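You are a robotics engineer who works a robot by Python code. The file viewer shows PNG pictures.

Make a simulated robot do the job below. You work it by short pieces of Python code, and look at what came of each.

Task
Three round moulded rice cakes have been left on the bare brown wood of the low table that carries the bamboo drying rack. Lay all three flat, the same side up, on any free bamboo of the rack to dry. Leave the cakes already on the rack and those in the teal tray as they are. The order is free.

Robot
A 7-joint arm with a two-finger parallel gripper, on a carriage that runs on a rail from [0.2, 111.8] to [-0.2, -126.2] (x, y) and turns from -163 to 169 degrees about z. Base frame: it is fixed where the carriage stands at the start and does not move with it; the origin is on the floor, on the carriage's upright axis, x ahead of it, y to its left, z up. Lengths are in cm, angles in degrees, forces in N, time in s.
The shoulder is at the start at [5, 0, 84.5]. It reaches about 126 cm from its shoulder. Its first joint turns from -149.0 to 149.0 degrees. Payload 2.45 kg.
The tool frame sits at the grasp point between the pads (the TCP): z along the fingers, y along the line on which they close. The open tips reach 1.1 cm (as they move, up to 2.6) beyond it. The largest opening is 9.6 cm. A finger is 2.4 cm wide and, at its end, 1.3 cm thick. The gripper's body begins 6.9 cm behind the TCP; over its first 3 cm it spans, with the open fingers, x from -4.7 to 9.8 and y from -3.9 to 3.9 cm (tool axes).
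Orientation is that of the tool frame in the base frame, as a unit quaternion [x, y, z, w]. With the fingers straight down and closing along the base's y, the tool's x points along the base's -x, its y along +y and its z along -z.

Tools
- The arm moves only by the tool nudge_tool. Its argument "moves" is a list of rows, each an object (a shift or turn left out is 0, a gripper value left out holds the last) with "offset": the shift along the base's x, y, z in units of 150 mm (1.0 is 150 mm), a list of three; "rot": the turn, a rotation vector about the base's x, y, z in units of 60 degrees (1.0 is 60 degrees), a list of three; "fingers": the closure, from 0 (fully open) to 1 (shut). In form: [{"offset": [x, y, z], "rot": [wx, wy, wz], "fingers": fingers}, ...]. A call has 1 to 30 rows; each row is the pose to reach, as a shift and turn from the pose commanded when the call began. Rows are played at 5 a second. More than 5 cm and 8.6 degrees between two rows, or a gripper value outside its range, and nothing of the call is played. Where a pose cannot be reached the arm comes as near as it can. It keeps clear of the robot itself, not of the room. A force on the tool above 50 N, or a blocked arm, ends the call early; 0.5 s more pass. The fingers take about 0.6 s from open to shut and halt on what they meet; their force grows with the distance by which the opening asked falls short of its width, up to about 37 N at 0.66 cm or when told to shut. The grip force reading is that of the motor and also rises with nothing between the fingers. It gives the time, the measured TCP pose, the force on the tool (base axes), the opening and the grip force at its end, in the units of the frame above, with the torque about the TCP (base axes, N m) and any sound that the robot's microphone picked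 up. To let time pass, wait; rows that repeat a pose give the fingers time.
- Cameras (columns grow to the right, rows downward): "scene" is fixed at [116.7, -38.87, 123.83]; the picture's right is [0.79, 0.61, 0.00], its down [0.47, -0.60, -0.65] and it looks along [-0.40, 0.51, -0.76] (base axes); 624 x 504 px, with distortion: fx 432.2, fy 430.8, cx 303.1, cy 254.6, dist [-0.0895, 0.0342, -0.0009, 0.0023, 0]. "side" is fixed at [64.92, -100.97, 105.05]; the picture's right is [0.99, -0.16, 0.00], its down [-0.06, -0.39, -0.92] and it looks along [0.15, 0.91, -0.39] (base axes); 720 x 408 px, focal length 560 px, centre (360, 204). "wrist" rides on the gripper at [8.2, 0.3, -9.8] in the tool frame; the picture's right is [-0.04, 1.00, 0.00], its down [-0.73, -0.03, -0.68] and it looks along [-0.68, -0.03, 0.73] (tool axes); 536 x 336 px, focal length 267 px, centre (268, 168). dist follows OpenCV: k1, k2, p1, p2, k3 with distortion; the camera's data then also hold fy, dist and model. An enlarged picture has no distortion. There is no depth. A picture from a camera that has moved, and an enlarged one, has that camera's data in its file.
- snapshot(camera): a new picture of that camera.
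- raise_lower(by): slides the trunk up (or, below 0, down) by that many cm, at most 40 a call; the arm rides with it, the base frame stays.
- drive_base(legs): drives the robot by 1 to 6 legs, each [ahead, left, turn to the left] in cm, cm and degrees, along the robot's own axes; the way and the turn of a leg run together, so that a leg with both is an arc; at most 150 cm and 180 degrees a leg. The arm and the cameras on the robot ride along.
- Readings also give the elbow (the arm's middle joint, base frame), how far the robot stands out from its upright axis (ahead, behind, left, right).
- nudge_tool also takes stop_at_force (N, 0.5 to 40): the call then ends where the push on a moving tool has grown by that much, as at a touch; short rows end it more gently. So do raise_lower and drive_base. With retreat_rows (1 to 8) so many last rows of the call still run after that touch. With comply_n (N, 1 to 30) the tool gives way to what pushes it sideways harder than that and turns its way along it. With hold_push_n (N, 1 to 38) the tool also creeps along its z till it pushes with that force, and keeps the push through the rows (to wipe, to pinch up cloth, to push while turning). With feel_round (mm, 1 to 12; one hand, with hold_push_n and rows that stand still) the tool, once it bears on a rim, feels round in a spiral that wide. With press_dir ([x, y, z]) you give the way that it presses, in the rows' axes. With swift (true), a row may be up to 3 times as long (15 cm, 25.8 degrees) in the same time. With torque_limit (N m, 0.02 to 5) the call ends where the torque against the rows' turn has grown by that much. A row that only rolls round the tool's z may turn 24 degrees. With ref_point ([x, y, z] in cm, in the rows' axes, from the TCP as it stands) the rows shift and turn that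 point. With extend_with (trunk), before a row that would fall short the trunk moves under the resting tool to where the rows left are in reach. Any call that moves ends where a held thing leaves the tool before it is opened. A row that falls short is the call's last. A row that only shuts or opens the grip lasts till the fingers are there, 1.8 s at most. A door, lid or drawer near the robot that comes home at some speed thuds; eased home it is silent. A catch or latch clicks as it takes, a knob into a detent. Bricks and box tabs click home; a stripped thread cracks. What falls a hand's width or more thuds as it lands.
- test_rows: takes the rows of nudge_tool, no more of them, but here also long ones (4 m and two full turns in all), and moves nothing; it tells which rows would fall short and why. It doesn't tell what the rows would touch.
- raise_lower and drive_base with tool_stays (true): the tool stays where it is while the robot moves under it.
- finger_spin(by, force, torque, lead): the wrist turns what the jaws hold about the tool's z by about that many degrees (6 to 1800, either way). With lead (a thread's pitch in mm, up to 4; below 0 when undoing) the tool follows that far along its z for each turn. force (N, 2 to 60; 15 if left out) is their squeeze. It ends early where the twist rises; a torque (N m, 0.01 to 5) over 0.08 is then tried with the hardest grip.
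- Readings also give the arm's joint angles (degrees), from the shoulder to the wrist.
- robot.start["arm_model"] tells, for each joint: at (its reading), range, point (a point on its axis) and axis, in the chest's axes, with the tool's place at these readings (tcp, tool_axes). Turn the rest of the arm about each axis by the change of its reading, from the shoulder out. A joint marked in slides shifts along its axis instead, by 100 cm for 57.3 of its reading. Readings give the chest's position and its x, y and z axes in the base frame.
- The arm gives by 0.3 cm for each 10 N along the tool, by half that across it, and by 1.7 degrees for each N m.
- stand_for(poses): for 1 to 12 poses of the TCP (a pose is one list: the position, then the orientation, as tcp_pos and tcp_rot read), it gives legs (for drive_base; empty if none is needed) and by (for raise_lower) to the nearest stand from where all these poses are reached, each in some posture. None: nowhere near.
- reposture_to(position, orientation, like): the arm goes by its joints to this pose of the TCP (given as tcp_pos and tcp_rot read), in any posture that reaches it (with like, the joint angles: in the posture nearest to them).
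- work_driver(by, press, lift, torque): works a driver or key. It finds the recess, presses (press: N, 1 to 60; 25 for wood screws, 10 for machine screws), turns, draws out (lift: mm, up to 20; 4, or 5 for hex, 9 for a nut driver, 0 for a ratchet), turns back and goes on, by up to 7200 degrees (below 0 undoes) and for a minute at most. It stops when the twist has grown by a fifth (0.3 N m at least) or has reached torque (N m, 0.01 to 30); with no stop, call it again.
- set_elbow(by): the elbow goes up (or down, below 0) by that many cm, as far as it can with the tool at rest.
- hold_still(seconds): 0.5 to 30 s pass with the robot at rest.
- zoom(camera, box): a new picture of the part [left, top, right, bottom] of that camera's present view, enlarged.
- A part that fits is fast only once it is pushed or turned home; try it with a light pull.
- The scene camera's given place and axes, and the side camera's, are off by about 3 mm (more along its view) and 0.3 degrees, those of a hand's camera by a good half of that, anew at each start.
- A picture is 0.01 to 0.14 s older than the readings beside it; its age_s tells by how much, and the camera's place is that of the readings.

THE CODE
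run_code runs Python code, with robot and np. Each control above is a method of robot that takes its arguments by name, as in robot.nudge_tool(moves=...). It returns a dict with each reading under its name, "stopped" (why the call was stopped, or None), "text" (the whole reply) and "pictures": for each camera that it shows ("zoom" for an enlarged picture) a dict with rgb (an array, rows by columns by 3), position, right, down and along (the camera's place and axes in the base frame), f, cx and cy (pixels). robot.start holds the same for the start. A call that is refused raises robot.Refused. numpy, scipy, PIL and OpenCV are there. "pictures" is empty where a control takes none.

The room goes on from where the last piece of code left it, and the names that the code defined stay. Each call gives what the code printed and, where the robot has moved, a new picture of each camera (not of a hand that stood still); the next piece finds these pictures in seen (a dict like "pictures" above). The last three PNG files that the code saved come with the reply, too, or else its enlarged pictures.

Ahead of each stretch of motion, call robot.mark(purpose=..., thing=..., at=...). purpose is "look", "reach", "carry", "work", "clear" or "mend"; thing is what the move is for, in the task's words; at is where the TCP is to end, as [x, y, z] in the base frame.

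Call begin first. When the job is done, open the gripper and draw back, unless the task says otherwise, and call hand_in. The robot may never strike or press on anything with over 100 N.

Request:
begin()

```text
The code runs in /workdir/runs/start0.
t: 0.0
tcp_pos: [71.02, 27.39, 68.96]
tcp_rot: [0.0, 1.0, 0.0, 0.0]
force: [-0.1, 0.7, -0.3]
moment: [-0.02, 0.0, -0.01]
gripper_width: 9.6
finger_force: 0.1
joint angles: [-22.6, 95.0, 8.8, 6.0, 0.0, -95.0, 22.6]
elbow: [61.57, 23.38, 89.95]
trunk travel left (down, up): [-35.0, 36.0]
robot x, y, heading: [0.0, -0.19, -0.1]
stands out: [75.8, 26.7, 132.9, 147.2]
chest position: [0.07, -0.07, 84.5]
chest axes: [[1.0, 0.0, 0.0], [0.0, 1.0, 0.0], [0.0, 0.0, 1.0]]
at 0 s; pictures: scene, wrist, side
```

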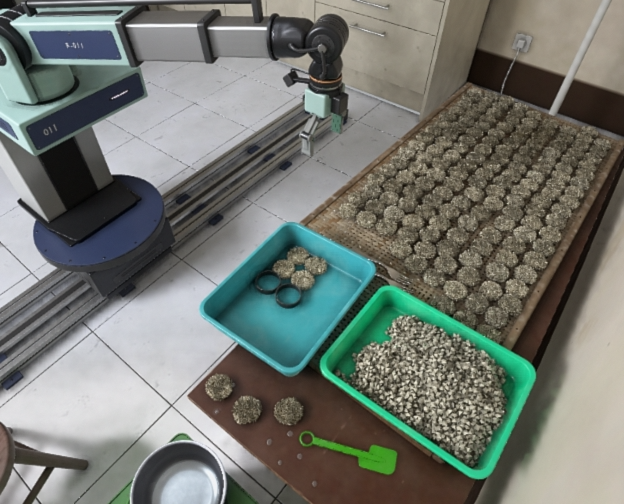

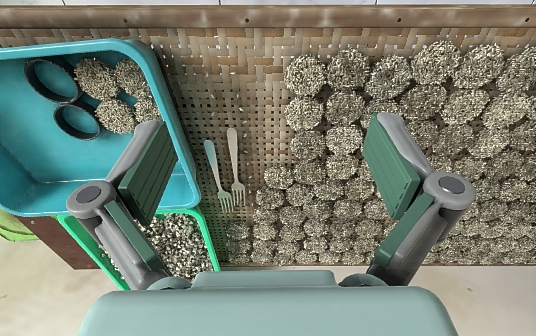

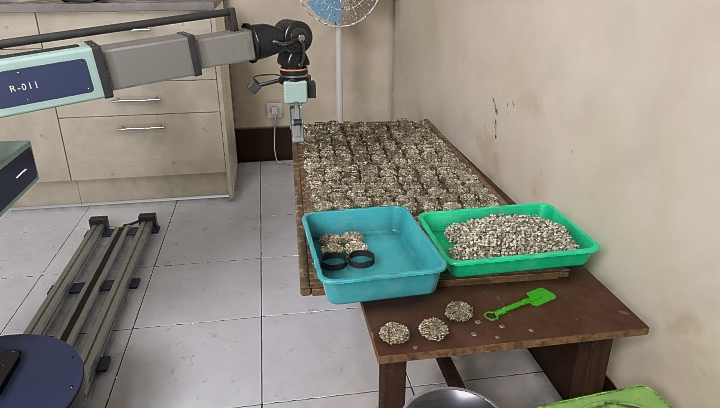

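```python
print(robot.start.keys())
for k,v in robot.start['pictures'].items():
    print(k,{a:b for a,b in v.items() if a!='rgb'})
print(robot.start['arm_model'])
z1=robot.zoom(camera='scene',box=[190,350,330,450])
z2=robot.zoom(camera='side',box=[365,285,495,360])
z3=robot.zoom(camera='scene',box=[290,180,470,330])
for z in (z1,z2,z3):
    print({a:b for a,b in z['pictures']['zoom'].items() if a!='rgb'}, z['pictures']['zoom']['rgb'].shape)
```

```text
dict_keys(['stopped', 'text', 't', 'tcp_pos', 'tcp_rot', 'force', 'moment', 'gripper_width', 'finger_force', 'joint angles', 'elbow', 'trunk travel left (down, up)', 'robot x, y, heading', 'stands out', 'chest position', 'chest axes', 'pictures', 'arm_model'])
scene {'position': array([116.7 , -38.87, 123.83]), 'right': array([0.7886, 0.6149, 0.    ]), 'down': array([ 0.4689, -0.6014, -0.6469]), 'along': array([-0.3978,  0.5102, -0.7626]), 'f': 432.2, 'cx': 303.1, 'cy': 254.6, 'fy': 430.8, 'dist': array([-0.0895,  0.0342, -0.0009,  0.0023,  0.    ]), 'model': 'radial', 'age_s': 0.078}
wrist {'position': array([62.91, 27.77, 78.97]), 'right': array([0.0394, 0.9992, 0.0016]), 'down': array([ 0.7333, -0.03  ,  0.6792]), 'along': array([ 0.6787, -0.0256, -0.734 ]), 'f': 267.2, 'cx': 268.0, 'cy': 168.0, 'age_s': 0.079}
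side {'position': array([  64.92, -100.97,  105.05]), 'right': array([ 0.9865, -0.1638,  0.    ]), 'down': array([-0.0646, -0.3888, -0.9191]), 'along': array([ 0.1505,  0.9066, -0.3941]), 'f': 560.5, 'cx': 360.0, 'cy': 204.0, 'age_s': 0.097}
{'at': [-22.59, 94.98, 8.81, 5.95, -0.01, -94.98, 22.59], 'range': [[-147.0, 147.0], [38.0, 138.0], [0.0, 17.0], [0.0, 17.0], [-164.0, 164.0], [-115.0, 115.0], [-172.0, 172.0]], 'point': [[5.0, 0.0, -13.0], [5.0, 0.0, 0.0], [50.41, 18.89, 4.29], [61.81, 23.64, 5.36], [61.81, 23.64, 5.36], [71.0, 27.46, 6.23], [71.01, 27.46, -0.27]], 'axis': [[0.0, 0.0, -1.0], [0.3842, -0.9233, 0.0], [0.9198, 0.3827, 0.0868], [0.9198, 0.3827, 0.0868], [0.9198, 0.3827, 0.0868], [0.3842, -0.9233, 0.0001], [0.0001, 0.0, -1.0]], 'slides': [False, False, True, True, False, False, False], 'tcp': [71.01, 27.46, -15.43], 'tool_axes': [[-1.0, 0.0, -0.0001], [0.0, 1.0, 0.0], [0.0001, 0.0, -1.0]]}
{'position': array([116.7 , -38.87, 123.83]), 'right': array([0.7886, 0.6149, 0.    ]), 'down': array([ 0.4689, -0.6014, -0.6469]), 'along': array([-0.3978,  0.5102, -0.7626]), 'f': 1879.8, 'cx': 505.6, 'cy': -395.3, 'age_s': 0.078} (503, 624, 3)
{'position': array([  64.92, -100.97,  105.05]), 'right': array([ 0.9865, -0.1638,  0.    ]), 'down': array([-0.0646, -0.3888, -0.9191]), 'along': array([ 0.1505,  0.9066, -0.3941]), 'f': 3049.0, 'cx': -20.8, 'cy': -440.6, 'age_s': 0.097} (408, 720, 3)
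{'position': array([116.7 , -38.87, 123.83]), 'right': array([0.7886, 0.6149, 0.    ]), 'down': array([ 0.4689, -0.6014, -0.6469]), 'along': array([-0.3978,  0.5102, -0.7626]), 'f': 1424.5, 'cx': 55.0, 'cy': 249.7, 'age_s': 0.078} (503, 624, 3)
at 0 s; pictures: 002_zoom.png, 003_zoom.png, 004_zoom.png
```

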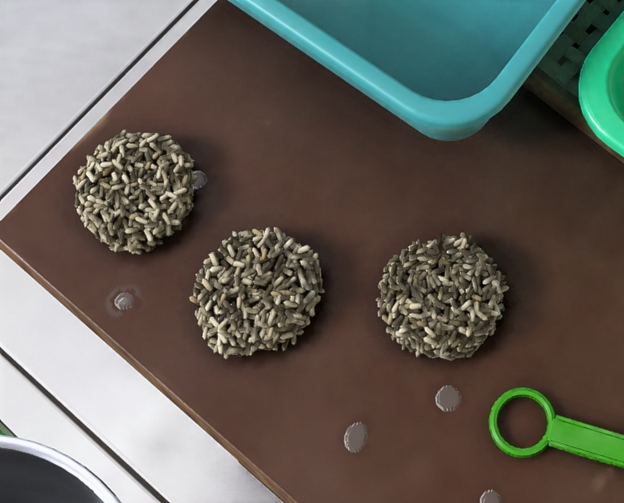

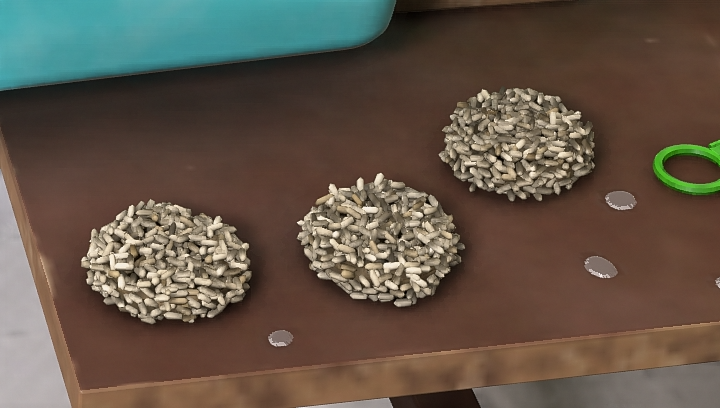

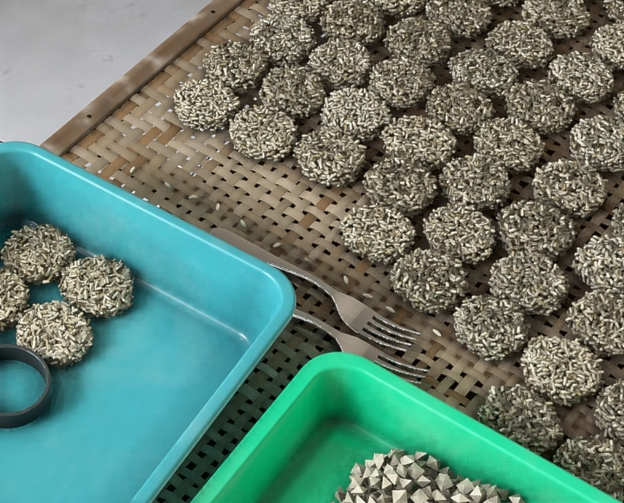

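```python
import cv2
from PIL import Image
def ray(c,u,v):
    x=(u-c['cx'])/c['f']; y=(v-c['cy'])/c.get('fy',c['f'])
    if 'dist' in c:
        K=np.array([[c['f'],0,c['cx']],[0,c['fy'],c['cy']],[0,0,1]])
        x,y=cv2.undistortPoints(np.array([[[u,v]]],float),K,np.array(c['dist']))[0,0]
    d=np.array(c['along'])+x*np.array(c['right'])+y*np.array(c['down'])
    return np.array(c['position'],float),d/np.linalg.norm(d)
def tri(*obs):
    A=np.zeros((3,3));b=np.zeros(3);rs=[]
    for c,u,v in obs:
        p,d=ray(c,u,v);M=np.eye(3)-np.outer(d,d);A+=M;b+=M@p;rs.append((p,M))
    X=np.linalg.solve(A,b)
    return X.round(2),[round(float(np.linalg.norm(M@(X-p))),2) for p,M in rs]
def onz(c,u,v,z):
    p,d=ray(c,u,v);return (p+d*(z-p[2])/d[2]).round(2)
def proj(c,X):
    X=np.atleast_2d(np.array(X,float))-np.array(c['position'])
    x=X@np.array(c['right']);y=X@np.array(c['down']);z=X@np.array(c['along'])
    x=x/z;y=y/z
    if 'dist' in c:
        k1,k2,p1,p2,k3=c['dist'];r2=x*x+y*y;rad=1+k1*r2+k2*r2**2+k3*r2**3
        x,y=x*rad+2*p1*x*y+p2*(r2+2*x*x),y*rad+p1*(r2+2*y*y)+2*p2*x*y
    return np.stack([c['cx']+c['f']*x,c['cy']+c.get('fy',c['f'])*y],-1)
Z1,Z2,Z3=[z['pictures']['zoom'] for z in (z1,z2,z3)]
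for n,a,b in [('spotA',(124,300),(281,338)),('spotB',(355,437),(601,267)),('spotC',(448,398),(620,200)),('ring',(522,422),(692,167)),('corner',(-2,240),(80,390)),
  ('c1',(134,191),(166,261)),('c2',(258,292),(381,240)),('c3',(442,297),(517,143))]:
    print(n,tri((Z1,*a),(Z2,*b)))
w1=robot.zoom(camera='wrist',box=[130,10,370,230])['pictures']['zoom']
s1=robot.zoom(camera='side',box=[285,170,465,310])['pictures']['zoom']
print({a:b for a,b in w1.items() if a!='rgb'},w1['rgb'].shape)
```

```text
spotA (array([ 86.76, -26.19,  45.66]), [0.06, 0.06])
spotB (array([ 97.83, -24.38,  45.65]), [0.02, 0.02])
spotC (array([ 99.77, -20.93,  45.59]), [0.0, 0.0])
ring (array([102.71, -19.87,  45.84]), [0.02, 0.02])
corner (array([ 80.36, -27.5 ,  45.37]), [0.18, 0.18])
c1 (array([ 83.94, -22.7 ,  46.32]), [0.01, 0.01])
c2 (array([ 91.04, -22.61,  46.22]), [0.0, 0.0])
c3 (array([ 97.15, -18.08,  46.21]), [0.02, 0.02])
{'position': array([62.91, 27.77, 78.97]), 'right': array([0.0394, 0.9992, 0.0016]), 'down': array([ 0.7333, -0.03  ,  0.6792]), 'along': array([ 0.6787, -0.0256, -0.734 ]), 'f': 408.0, 'cx': 295.5, 'cy': 241.3, 'age_s': 0.079} (336, 536, 3)
at 0 s; pictures: 005_zoom.png, 006_zoom.png
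```

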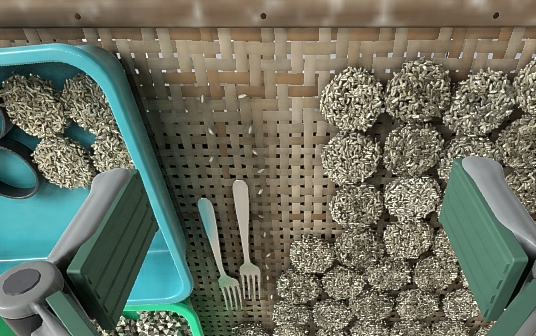

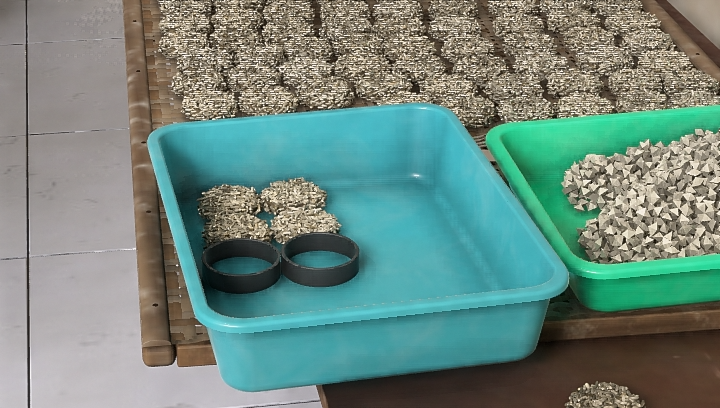

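```python
w2=robot.zoom(camera='wrist',box=[150,10,310,110])['pictures']['zoom']
w3=robot.zoom(camera='wrist',box=[160,110,320,230])['pictures']['zoom']
s2=robot.zoom(camera='scene',box=[300,195,420,292])['pictures']['zoom']
for c in (w2,w3,s2): print({a:b for a,b in c.items() if a!='rgb'},c['rgb'].shape)
```

```text
{'position': array([62.91, 27.77, 78.97]), 'right': array([0.0394, 0.9992, 0.0016]), 'down': array([ 0.7333, -0.03  ,  0.6792]), 'along': array([ 0.6787, -0.0256, -0.734 ]), 'f': 895.0, 'cx': 395.3, 'cy': 529.8, 'age_s': 0.079} (336, 536, 3)
{'position': array([62.91, 27.77, 78.97]), 'right': array([0.0394, 0.9992, 0.0016]), 'down': array([ 0.7333, -0.03  ,  0.6792]), 'along': array([ 0.6787, -0.0256, -0.734 ]), 'f': 748.1, 'cx': 346.4, 'cy': 162.4, 'age_s': 0.079} (336, 536, 3)
{'position': array([116.7 , -38.87, 123.83]), 'right': array([0.7886, 0.6149, 0.    ]), 'down': array([ 0.4689, -0.6014, -0.6469]), 'along': array([-0.3978,  0.5102, -0.7626]), 'f': 2218.9, 'cx': 18.0, 'cy': 308.8, 'age_s': 0.078} (503, 624, 3)
at 0 s; pictures: 007_zoom.png, 008_zoom.png, 009_zoom.png
```

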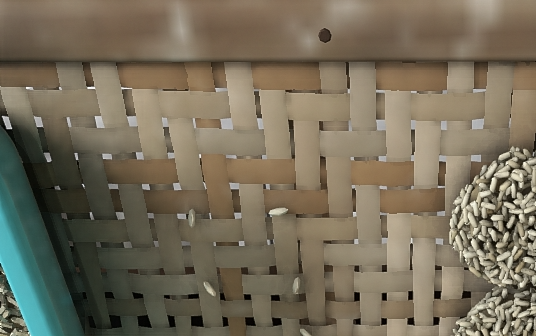

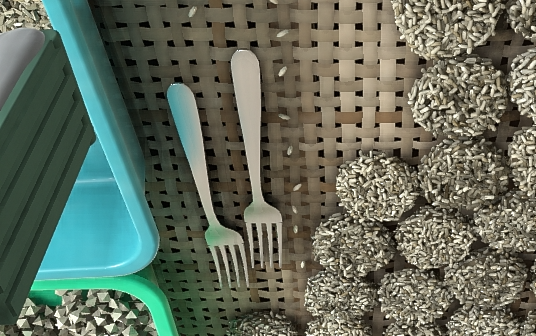

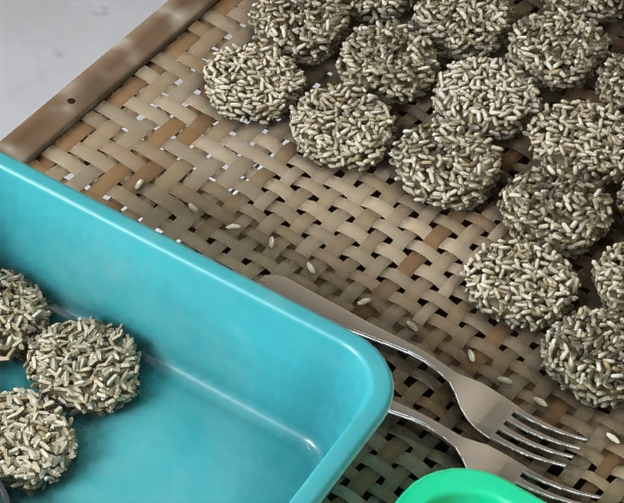

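```python
for n,a,b in [('nail',(w2,324,35),(s2,71,101)),('grain1',(w2,278,211),(s2,139,185)),('grain2',(w2,297,285),(s2,194,208)),('grain3',(w3,283,33),(s2,271,242)),('grain4',(w3,282,72),(s2,311,268)),
 ('grain5',(w3,284,117),(s2,363,301)),('grain6',(w3,291,151),(s2,412,325)),('grain7',(w3,297,187),(s2,471,355)),('forkend',(w3,243,50),(s2,261,280)),('cake',(w3,459,98),(s2,445,163)),('cake2',(w3,378,187),(s2,520,284))]:
    print(n,tri(a,b))
def ortho(c,z,x0,x1,y0,y1,s=20,grid=True):
    # picture: right=+y, down=+x
    xs=np.arange(x0,x1,1/s);ys=np.arange(y0,y1,1/s)
    Y,X=np.meshgrid(ys,xs)
    uv=proj(c,np.stack([X.ravel(),Y.ravel(),np.full(X.size,z)],-1)).reshape(*X.shape,2).astype(np.float32)
    im=cv2.remap(np.ascontiguousarray(c['rgb']),uv[...,0],uv[...,1],cv2.INTER_CUBIC)
    if grid:
        for x in range(int(np.ceil(x0/5)*5),int(x1),5):
            cv2.line(im,(0,int((x-x0)*s)),(im.shape[1],int((x-x0)*s)),(255,255,0),1);cv2.putText(im,str(x),(2,int((x-x0)*s)-2),0,0.45,(255,0,0),1)
        for y in range(int(np.ceil(y0/5)*5),int(y1),5):
            cv2.line(im,(int((y-y0)*s),0),(int((y-y0)*s),im.shape[0]),(255,255,0),1);cv2.putText(im,str(y),(int((y-y0)*s)+2,12),0,0.45,(255,0,0),1)
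    return im
Image.fromarray(ortho(w1,49,64,104,10,45)).save('o1.png')
Image.fromarray(ortho(Z3,49,64,104,10,45)).save('o2.png')
```

```text
nail (array([70.52, 25.03, 46.89]), [0.26, 0.26])
grain1 (array([76.37, 22.74, 46.59]), [0.28, 0.28])
grain2 (array([79.33, 23.11, 46.65]), [0.29, 0.29])
grain3 (array([83.43, 23.56, 46.69]), [0.33, 0.33])
grain4 (array([85.81, 23.3 , 46.75]), [0.31, 0.31])
grain5 (array([88.8 , 23.09, 46.78]), [0.35, 0.35])
grain6 (array([91.31, 23.25, 46.79]), [0.35, 0.35])
grain7 (array([94.29, 23.36, 46.76]), [0.32, 0.32])
forkend (array([84.38, 21.38, 46.64]), [0.36, 0.36])
cake (array([87.4 , 32.55, 47.33]), [0.38, 0.38])
cake2 (array([94.03, 28.18, 47.15]), [0.39, 0.39])
at 0 s; pictures: o1.png, o2.png
```

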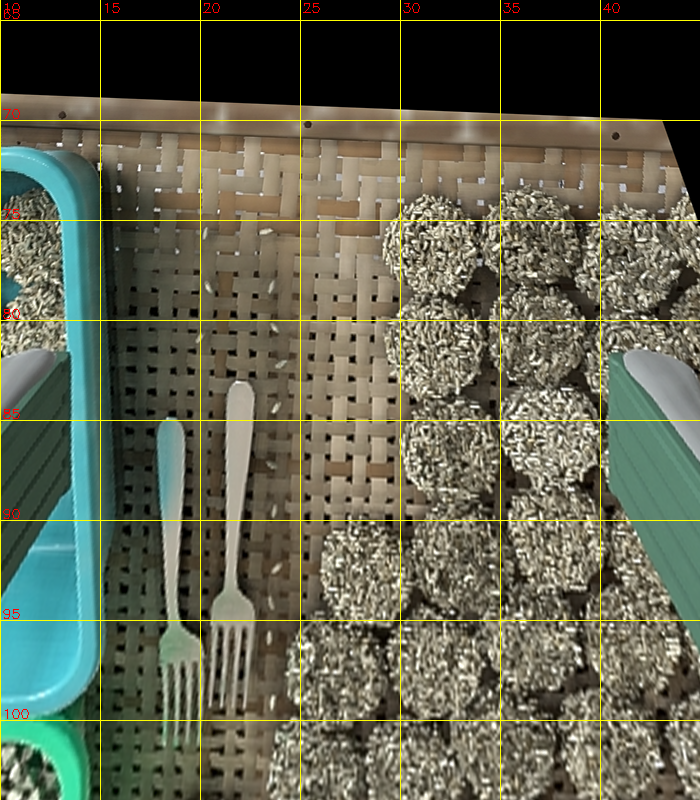

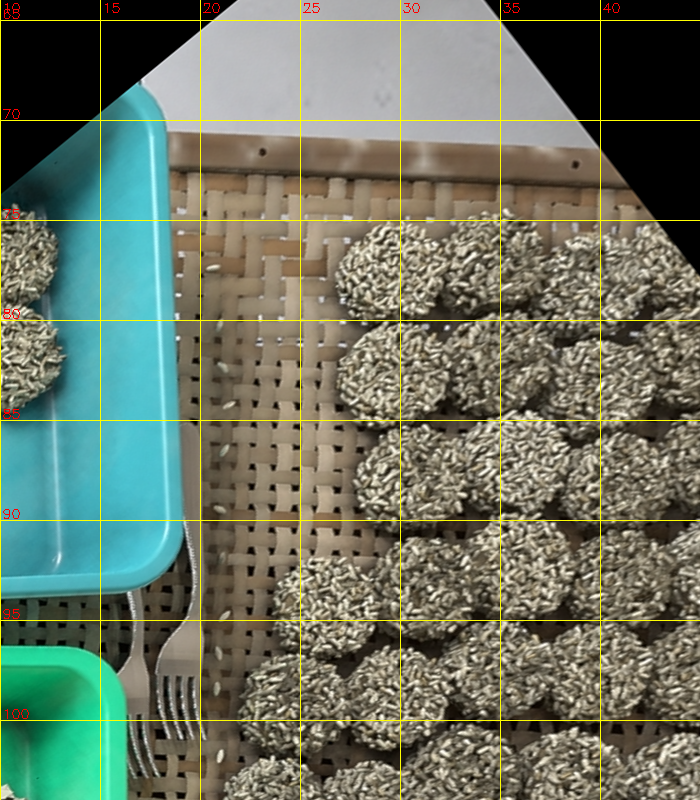

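```python
Image.fromarray(np.hstack([ortho(w1,46.7,66,102,8,40),ortho(Z3,46.7,66,102,8,40)])).save('o1.png')
sc=robot.zoom(camera='scene',box=[180,330,360,475])['pictures']['zoom']
sd=robot.zoom(camera='side',box=[350,265,530,370])['pictures']['zoom']
Image.fromarray(np.hstack([ortho(sc,46.3,76,108,-31,-5),ortho(sd,46.3,76,108,-31,-5)])).save('o2.png')
S0=robot.start['pictures']['scene'];D0=robot.start['pictures']['side'];W0=robot.start['pictures']['wrist']
Image.fromarray(np.hstack([ortho(S0,54,60,130,-25,25,s=12),ortho(D0,54,60,130,-25,25,s=12)])).save('o3.png')
```

```text
at 0 s; pictures: o1.png, o2.png, o3.png
```

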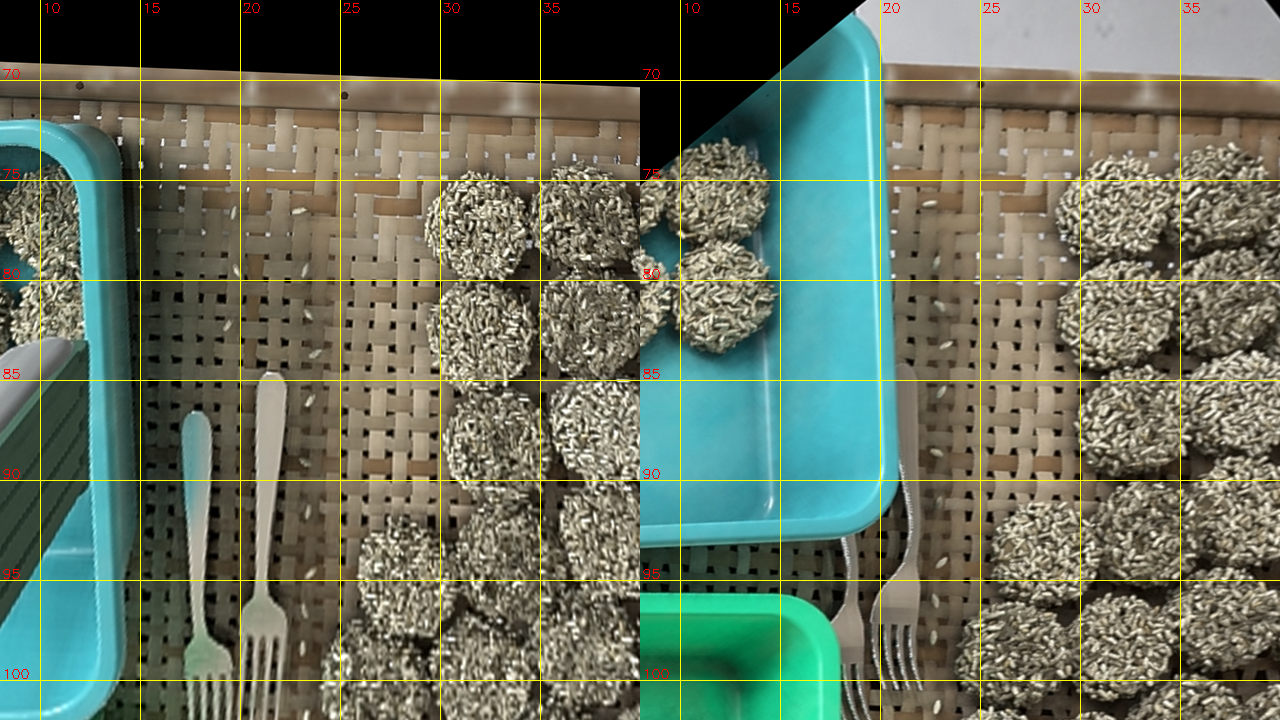

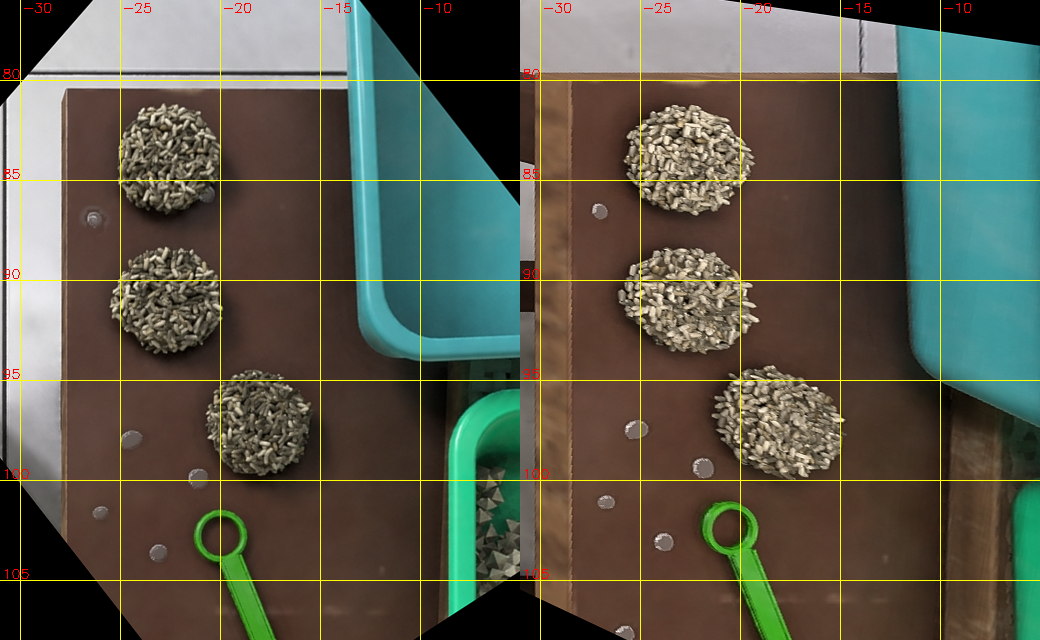

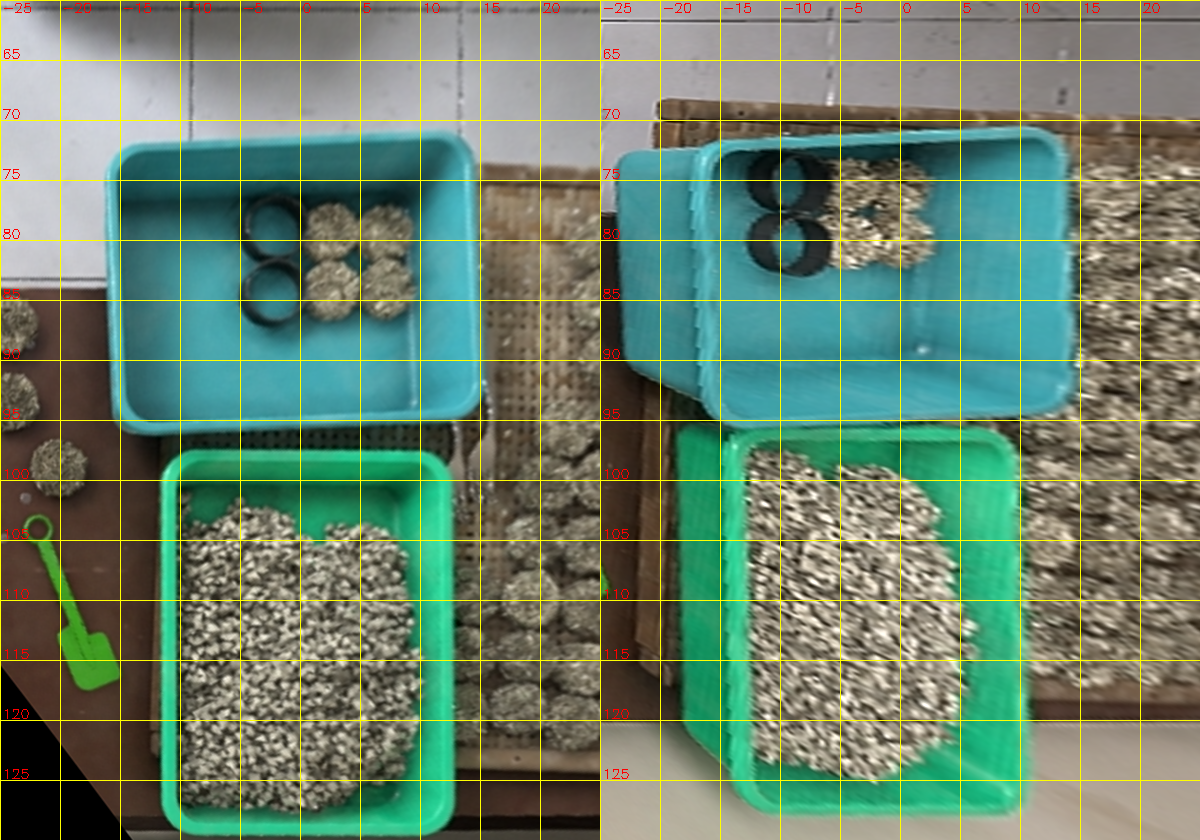

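```python
g1=robot.zoom(camera='scene',box=[265,60,385,160])['pictures']['zoom']
g2=robot.zoom(camera='side',box=[230,60,380,148])['pictures']['zoom']
t1=robot.zoom(camera='scene',box=[190,210,390,385])['pictures']['zoom']
for c in (g1,g2,t1): print({a:b for a,b in c.items() if a in('f','cx','cy')},c['rgb'].shape)
print(proj(g1,[71.02,27.39,68.96]),proj(g2,[71.02,27.39,68.96]))
```

```text
{'f': 2100.5, 'cx': 204.5, 'cy': 966.1} (503, 624, 3)
{'f': 2598.6, 'cx': 615.0, 'cy': 667.6} (408, 720, 3)
{'f': 1221.4, 'cx': 350.6, 'cy': 127.2} (503, 624, 3)
[[310.1734801  389.09210338]] [[318.45695819 329.11985069]]
at 0 s; pictures: 012_zoom.png, 013_zoom.png, 014_zoom.png
```

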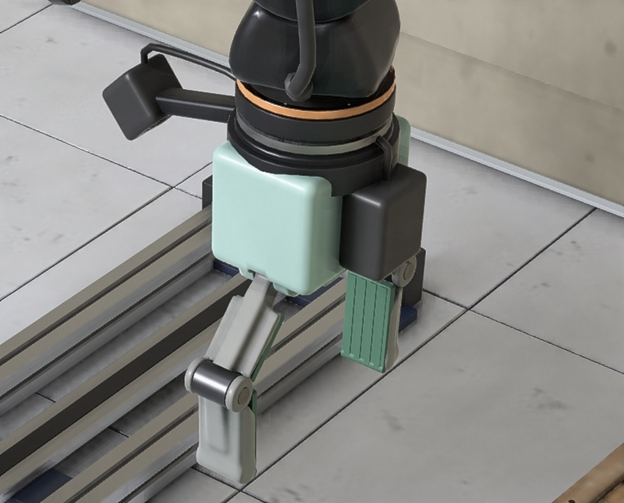

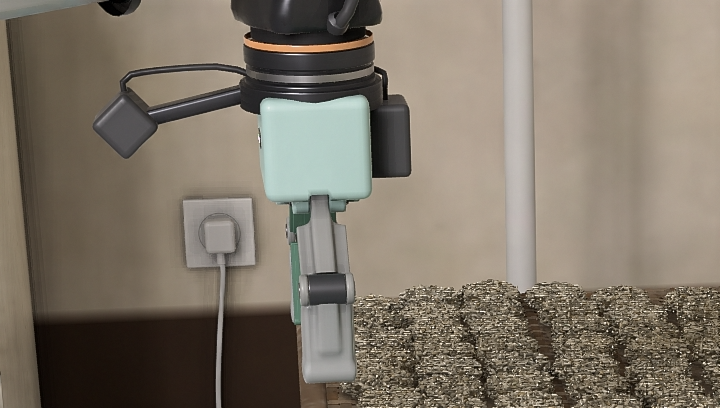

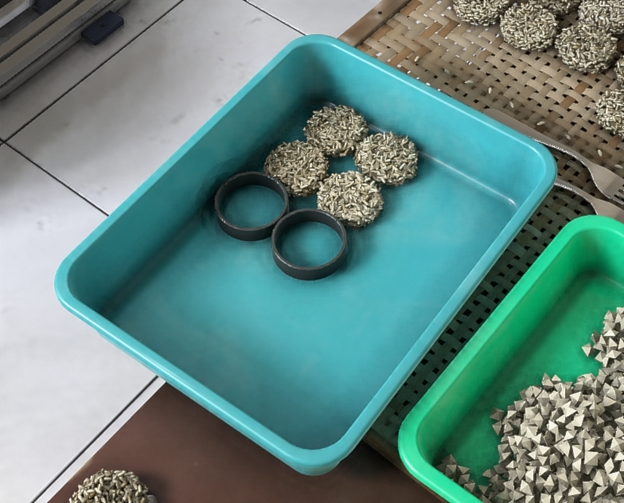

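```python
T0=np.array([71.02,27.39,68.96])
for n,a,b in [('knuckle+x',(g1,241,397),(g2,354,289)),('knuckle-x',(g1,188,374),(g2,300,289)),('tip outer +x',(g1,246,486),(g2,354,382)),('tip outer -x',(g1,197,462),(g2,305,382)),('body',(g1,308,294),(g2,370,199))]:
    X,e=tri(a,b);print(n,X-T0,e)
wt=robot.zoom(camera='wrist',box=[0,20,240,240])['pictures']['zoom']
for z in (53.3,):
    Image.fromarray(np.hstack([ortho(t1,z,68,102,-20,20,s=14),ortho(s1,z,68,102,-20,20,s=14),ortho(wt,z,68,102,-20,20,s=14)])).save('o1.png')
```

```text
knuckle+x [ 1.4  -6.99  3.91] [0.06, 0.06]
knuckle-x [-1.17 -7.27  4.09] [0.06, 0.06]
tip outer +x [ 1.28 -6.4  -0.91] [0.01, 0.01]
tip outer -x [-1.13 -6.71 -0.65] [0.07, 0.07]
body [ 2.5  -4.01  7.57] [0.12, 0.12]
at 0 s; pictures: o1.png
```

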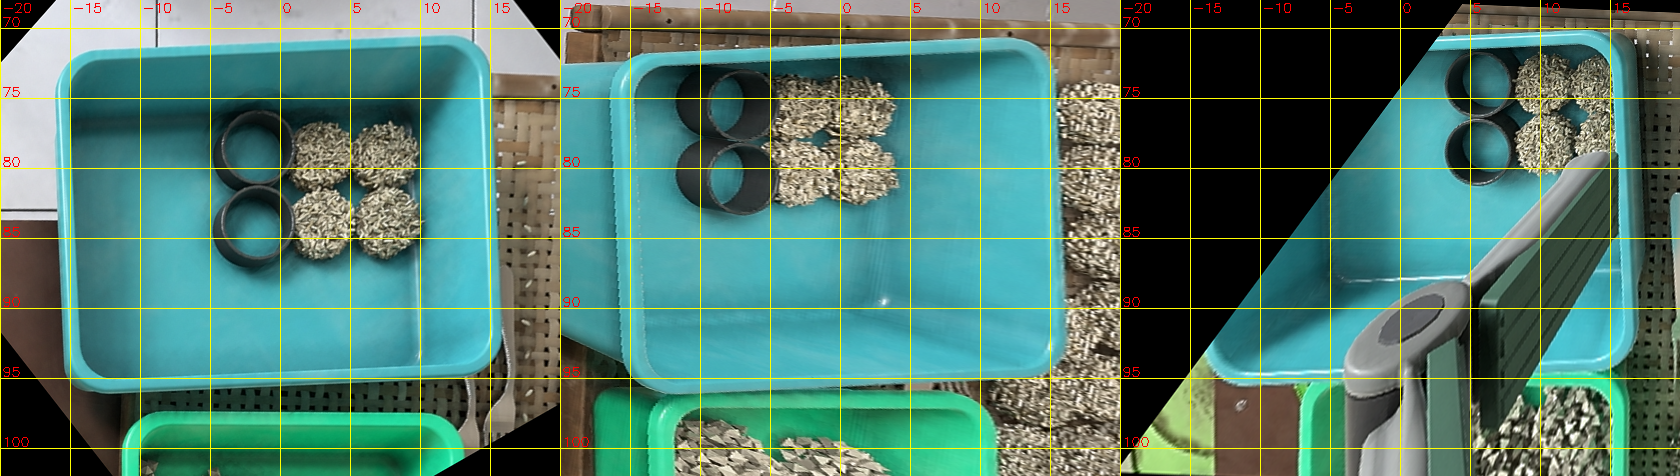

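```python
from scipy.spatial.transform import Rotation as R
cmd={'p':np.array([71.02,27.39,68.96]),'yaw':0.0,'f':0.0}
def path(pts,rad=5):
    pts=[np.array(p,float) for p in pts];out=[pts[0]]
    for i in range(1,len(pts)-1):
        a,b,c=pts[i-1],pts[i],pts[i+1]
        r1=min(rad,np.linalg.norm(a-b)*(0.5 if i>1 else 0.9));r2=min(rad,np.linalg.norm(c-b)*(0.5 if i<len(pts)-2 else 0.9))
        p0=b+(a-b)/np.linalg.norm(a-b)*r1;p2=b+(c-b)/np.linalg.norm(c-b)*r2
        for t in np.linspace(0,1,15): out.append((1-t)**2*p0+2*t*(1-t)*b+t*t*p2)
    out.append(pts[-1]);out=np.array(out)
    s=np.r_[0,np.cumsum(np.linalg.norm(np.diff(out,axis=0),axis=1))]
    return out,s
def plan(via,yaw=None,f=None,vmax=4.0,rad=5,win=(0,1),fwin=(0,1),n=None):
    yaw=cmd['yaw'] if yaw is None else yaw;f=cmd['f'] if f is None else f
    P,s=path([cmd['p']]+list(via),rad);L=s[-1]
    tt=np.linspace(0,1,401);v=np.sin(np.pi/2*np.clip(np.minimum(tt,1-tt)/0.3,0,1))+0.03;u=np.r_[0,np.cumsum((v[1:]+v[:-1])/2)];u/=u[-1]
    sm=lambda x,w:(lambda k:k*k*(3-2*k))(np.clip((x-w[0])/(w[1]-w[0]),0,1))
    for N in ([n] if n else range(3,31)):
        q=np.interp(np.arange(0,N+1)/N,tt,u)
        X=np.stack([np.interp(q*L,s,P[:,k]) for k in range(3)],1)
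        Y=(yaw-cmd['yaw'])*sm(q,win);F=cmd['f']+(f-cmd['f'])*sm(q,fwin)
        if np.linalg.norm(np.diff(X,axis=0),axis=1).max()<=vmax and np.abs(np.diff(Y)).max()<=8: break
    rows=[{'offset':[float(a) for a in (X[i]-cmd['p'])/15],'rot':[0,0,float(Y[i]/60)],'fingers':float(F[i])} for i in range(1,N+1)]
    return rows,X[-1],yaw,f
def show(r): print({k:r.get(k) for k in ('stopped','t','tcp_pos','tcp_rot','force','moment','gripper_width','finger_force','joint angles')})
def go(via,kw={},**k):
    rows,X,yaw,f=plan(via,**k)
    r=robot.nudge_tool(moves=rows,**kw)
    cmd.update(p=X,yaw=yaw,f=f)
    if r['stopped']: cmd['p']=np.array(r['tcp_pos']);print(r['text'])
    show(r);return r
via=[[89,-17,62],[91.0,-22.6,57]]
rows,*_=plan(via,yaw=40,f=0.27)
print(len(rows),robot.test_rows(moves=rows)['text'])
robot.mark(purpose='reach',thing='middle rice cake on the table',at=[91.0,-22.6,48.2])
r=go(via,yaw=40,f=0.27)
print(r['text'])
```

```text
18 every row is in reach
{'stopped': None, 't': 4.5, 'tcp_pos': [90.97, -22.6, 57.29], 'tcp_rot': [-0.343, 0.939, 0.001, 0.0], 'force': [0.0, -1.0, -0.3], 'moment': [0.0, -0.02, 0.0], 'gripper_width': 6.99, 'finger_force': 0.0, 'joint angles': [14.7, 86.4, 13.6, 11.1, 0.1, -86.5, -55.0]}
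t: 4.5
tcp_pos: [90.97, -22.6, 57.29]
tcp_rot: [-0.343, 0.939, 0.001, 0.0]
force: [0.0, -1.0, -0.3]
moment: [0.0, -0.02, 0.0]
gripper_width: 6.99
finger_force: 0.0
joint angles: [14.7, 86.4, 13.6, 11.1, 0.1, -86.5, -55.0]
elbow: [81.4, -20.13, 79.38]
joints allow a turn about the tool's z of: [220.0, -110.0]
trunk travel left (down, up): [-35.0, 36.0]
robot x, y, heading: [0.0, -0.19, -0.1]
stands out: [95.5, 26.7, 132.9, 147.2]
chest position: [0.07, -0.07, 84.5]
chest axes: [[1.0, 0.0, 0.0], [0.0, 1.0, 0.0], [0.0, 0.0, 1.0]]
at 4 s; pictures: scene, wrist, side
```

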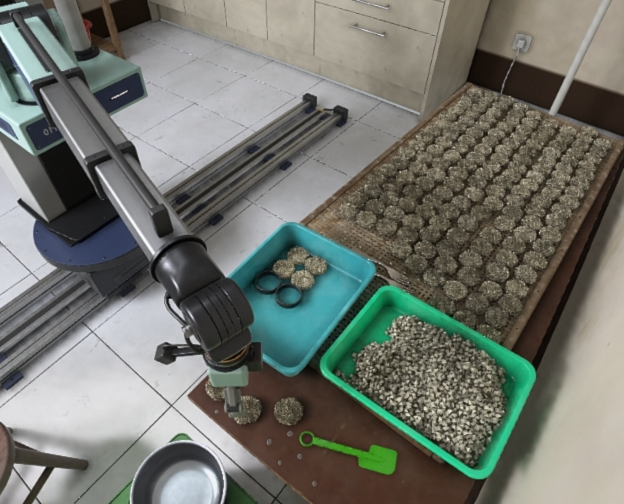

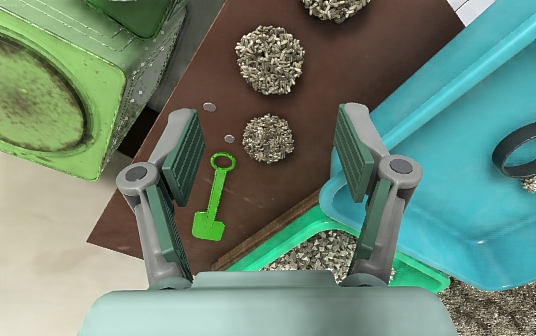

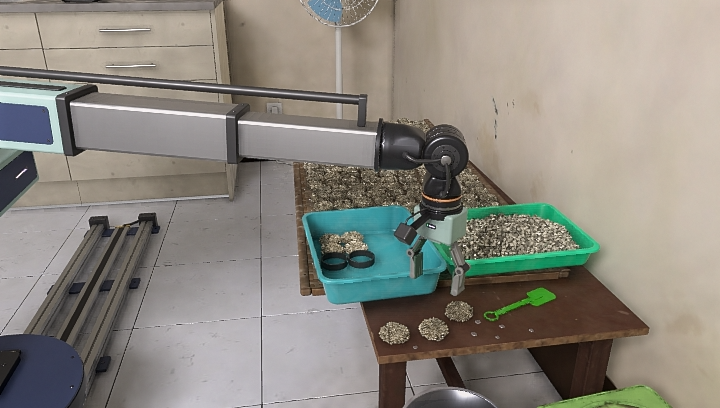

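```python
wa=robot.zoom(camera='wrist',box=[160,0,420,180])['pictures']['zoom']
ga=robot.zoom(camera='side',box=[370,230,520,350])['pictures']['zoom']
gb=robot.zoom(camera='scene',box=[185,350,305,447])['pictures']['zoom']
print({a:b for a,b in wa.items() if a!='rgb'})
Image.fromarray(np.hstack([ortho(wa,46.5,78,106,-30,-12,s=25),ortho(sc,46.5,78,106,-30,-12,s=25)])).save('o1.png')
Image.fromarray(ga['rgb']).save('o2.png');Image.fromarray(wa['rgb']).save('o3.png')
r=robot.snapshot(camera='wrist');print(r['text'])
```

```text
{'position': array([ 84.49, -27.72,  67.04]), 'right': array([-0.6148,  0.7887,  0.0034]), 'down': array([0.5797, 0.4489, 0.6801]), 'along': array([ 0.5348,  0.4201, -0.7332]), 'f': 498.7, 'cx': 226.9, 'cy': 313.6, 'age_s': 0.074}
taken
at 4 s; pictures: o1.png, o2.png, o3.png
```

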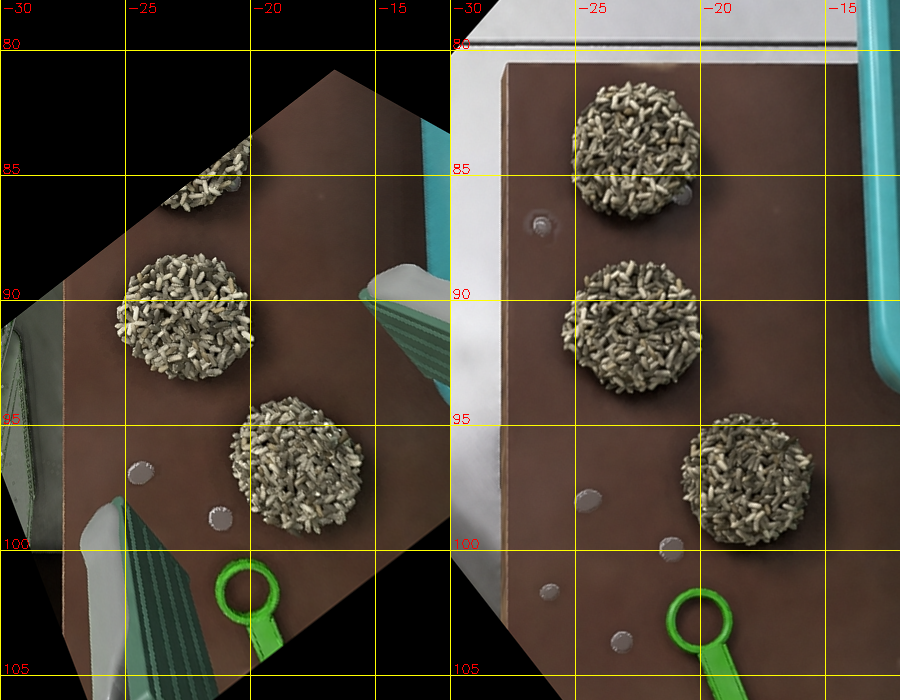

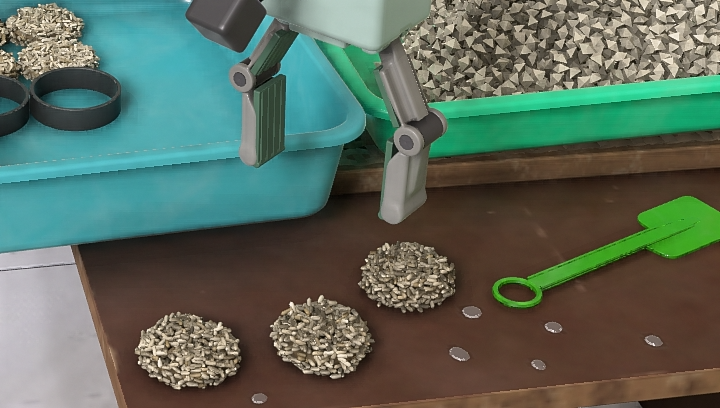

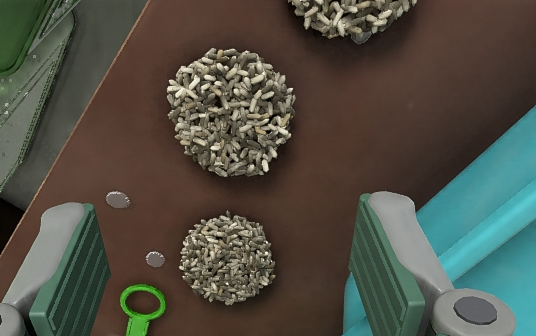

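```python
for n,w,a,b in [('spotB',(118,200),(355,437),(601,267)),('spotC',(155,259),(448,398),(620,200)),('ring',(143,301),(522,422),(692,167)),('c2',(231,112),(258,292),(381,240)),('c3',(227,258),(442,297),(517,143))]:
    print(n,tri((wa,*w),(Z1,*a)),tri((wa,*w),(Z2,*b)),tri((wa,*w),(Z1,*a),(Z2,*b)))
T=np.array([90.97,-22.6,57.29]);Rt=R.from_quat([-0.343,0.939,0.001,0]).as_matrix()
for n,w,s in [('R tip inner',(362,194),(255,167)),('L tip outer',(46,210),(392,224)),('R knuckle',(477,309),(239,79))]:
    X,e=tri((wa,*w),(ga,*s));print(n,X,e,(Rt.T@(X-T)).round(2))
# tip from wrist alone: pad inner face y=+-3.5
for w,yy in [((362,194),3.5),((92,205),-3.5)]:
    p,d=ray(wa,*w);p=Rt.T@(p-T);d=Rt.T@d;print(p+d*(yy-p[1])/d[1], p+d*(1.1-p[0])/d[0])
for w,yy in [((378,113),4.8),((163,121),-4.8)]:
    p,d=ray(W0,*w);R0=np.diag([-1,1,-1]);p=R0@(p-T0);d=R0@d;print(p+d*(yy-p[1])/d[1], p+d*(1.1-p[0])/d[0])
```

```text
spotB (array([ 97.7 , -24.2 ,  45.16]), [0.07, 0.07]) (array([ 97.8 , -24.14,  45.35]), [0.18, 0.18]) (array([ 97.76, -24.24,  45.42]), [0.19, 0.08, 0.19])
spotC (array([ 99.67, -20.78,  45.13]), [0.03, 0.03]) (array([ 99.71, -20.78,  45.37]), [0.17, 0.17]) (array([ 99.71, -20.82,  45.39]), [0.18, 0.05, 0.17])
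ring (array([102.61, -19.72,  45.22]), [0.02, 0.02]) (array([102.59, -19.75,  45.59]), [0.22, 0.22]) (array([102.63, -19.76,  45.56]), [0.23, 0.07, 0.23])
c2 (array([ 90.81, -22.47,  45.48]), [0.01, 0.01]) (array([ 90.8 , -22.68,  46.24]), [0.21, 0.21]) (array([ 90.9 , -22.57,  46.07]), [0.26, 0.09, 0.19])
c3 (array([ 96.99, -17.89,  45.52]), [0.02, 0.02]) (array([ 96.93, -18.08,  46.1 ]), [0.24, 0.24]) (array([ 97.04, -17.99,  45.96]), [0.26, 0.08, 0.23])
R tip inner [ 87.43 -21.12  55.8 ] [0.06, 0.06] [1.75 3.41 1.5 ]
L tip outer [ 92.64 -27.2   55.78] [0.04, 0.04] [ 1.69 -4.6   1.5 ]
R knuckle [ 86.5  -20.71  60.65] [0.1, 0.1] [ 2.2   4.33 -3.35]
[1.70529173 3.5        1.65799603] [1.1        3.79785384 2.7139101 ]
[ 1.58380893 -3.5         1.78882391] [ 1.1        -3.77447217  2.62692711]
[ 1.97514771  4.8        -0.16287746] [1.1        5.43052094 1.24183227]
[ 1.40903274 -4.8         0.7031324 ] [ 1.1        -5.03888933  1.1971967 ]
at 4 s; pictures: none, as the robot has not moved
```

```python
robot.mark(purpose='reach',thing='middle rice cake on the table',at=[90.85,-22.55,48.0])
r=go([[90.85,-22.55,47.9]],vmax=2.0)
def grip(w,n=3):
    f=1-w/9.6
    rows=[{'fingers':float(cmd['f']+(f-cmd['f'])*k/n)} for k in range(1,n+1)]
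    r=robot.nudge_tool(moves=rows);cmd['f']=f;show(r);return r
if not r['stopped'] and abs(r['force'][2])<3:
    r=grip(4.95)
    print(r['text'])
za=robot.zoom(camera='side',box=[385,280,485,350])
zb=robot.zoom(camera='wrist',box=[170,60,370,200])
```

```text
{'stopped': None, 't': 6.1, 'tcp_pos': [90.88, -22.41, 48.23], 'tcp_rot': [-0.343, 0.939, 0.001, 0.0], 'force': [0.7, 0.9, 0.8], 'moment': [-0.02, -0.02, 0.02], 'gripper_width': 6.99, 'finger_force': 0.1, 'joint angles': [14.7, 80.6, 13.8, 11.4, 0.1, -80.7, -54.9]}
{'stopped': None, 't': 7.0, 'tcp_pos': [90.88, -22.4, 48.22], 'tcp_rot': [-0.343, 0.939, 0.001, 0.0], 'force': [0.7, 0.8, 0.5], 'moment': [0.04, -0.02, 0.0], 'gripper_width': 5.19, 'finger_force': 8.0, 'joint angles': [14.7, 80.6, 13.8, 11.4, 0.1, -80.7, -54.9]}
t: 7.0
tcp_pos: [90.88, -22.4, 48.22]
tcp_rot: [-0.343, 0.939, 0.001, 0.0]
force: [0.7, 0.8, 0.5]
mean force: [0.08, 0.01, -0.05]
moment: [0.04, -0.02, 0.0]
gripper_width: 5.19
finger_force: 8.0
joint angles: [14.7, 80.6, 13.8, 11.4, 0.1, -80.7, -54.9]
elbow: [81.3, -19.62, 71.49]
joints allow a turn about the tool's z of: [220.0, -110.0]
trunk travel left (down, up): [-35.0, 36.0]
robot x, y, heading: [0.0, -0.19, -0.1]
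stands out: [95.4, 26.7, 132.9, 147.2]
chest position: [0.07, -0.07, 84.5]
chest axes: [[1.0, 0.0, 0.0], [0.0, 1.0, 0.0], [0.0, 0.0, 1.0]]
at 7 s; pictures: scene, wrist, side, 025_zoom.png, 026_zoom.png
```

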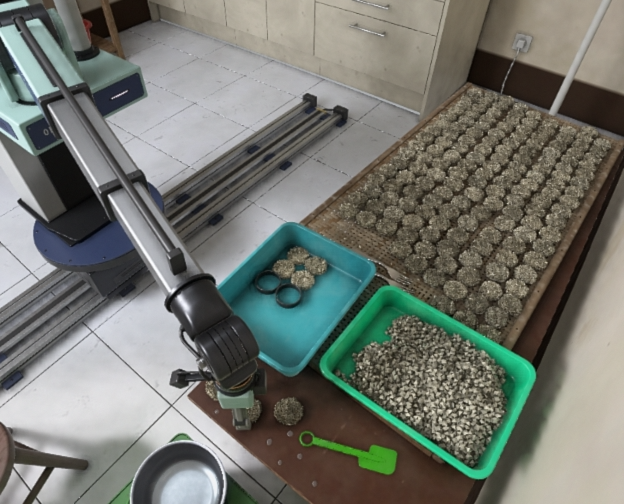

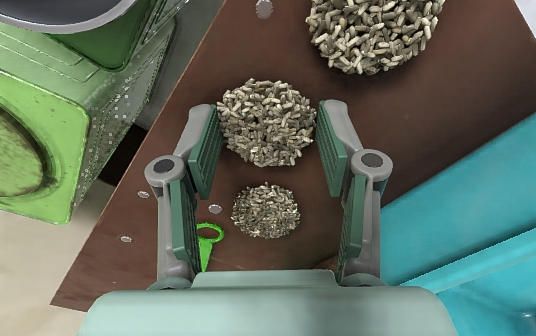

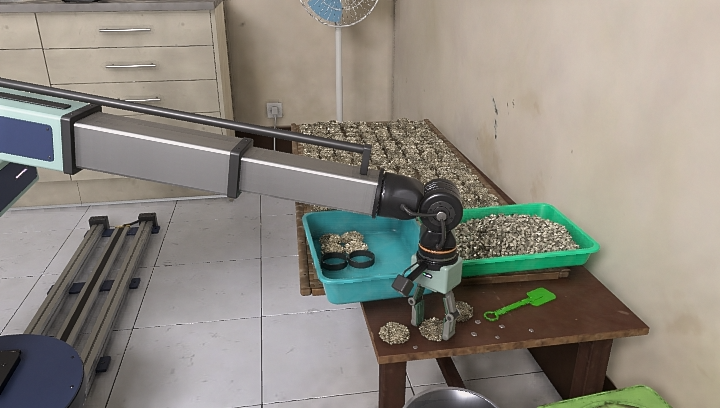

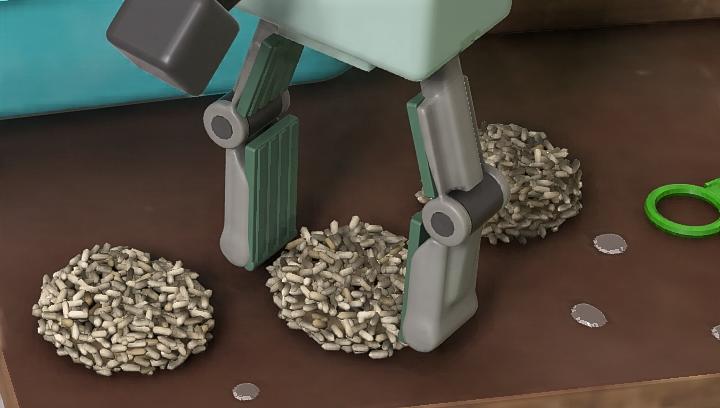

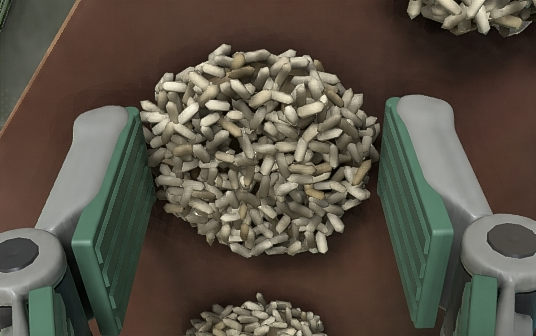

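```python
robot.mark(purpose='carry',thing='middle rice cake to the free bamboo of the rack',at=[86.2,26.0,49.1])
r=go([[90.85,-22.55,60.5],[86.2,26.0,60.5],[86.2,26.0,51.5]],yaw=90,rad=7,win=(0.15,0.8),vmax=3.6)
wa=robot.zoom(camera='wrist',box=[130,20,410,200])['pictures']['zoom']
sa=robot.zoom(camera='scene',box=[320,190,430,279])['pictures']['zoom']
```

```text
{'stopped': None, 't': 12.1, 'tcp_pos': [86.23, 26.19, 51.63], 'tcp_rot': [-0.705, 0.709, 0.0, 0.0], 'force': [0.1, 0.1, -0.4], 'moment': [0.01, 0.03, 0.01], 'gripper_width': 5.19, 'finger_force': 7.7, 'joint angles': [-17.9, 82.5, 12.5, 10.5, 0.0, -82.5, -71.8]}
at 12 s; pictures: scene, wrist, side, 029_zoom.png, 030_zoom.png
```

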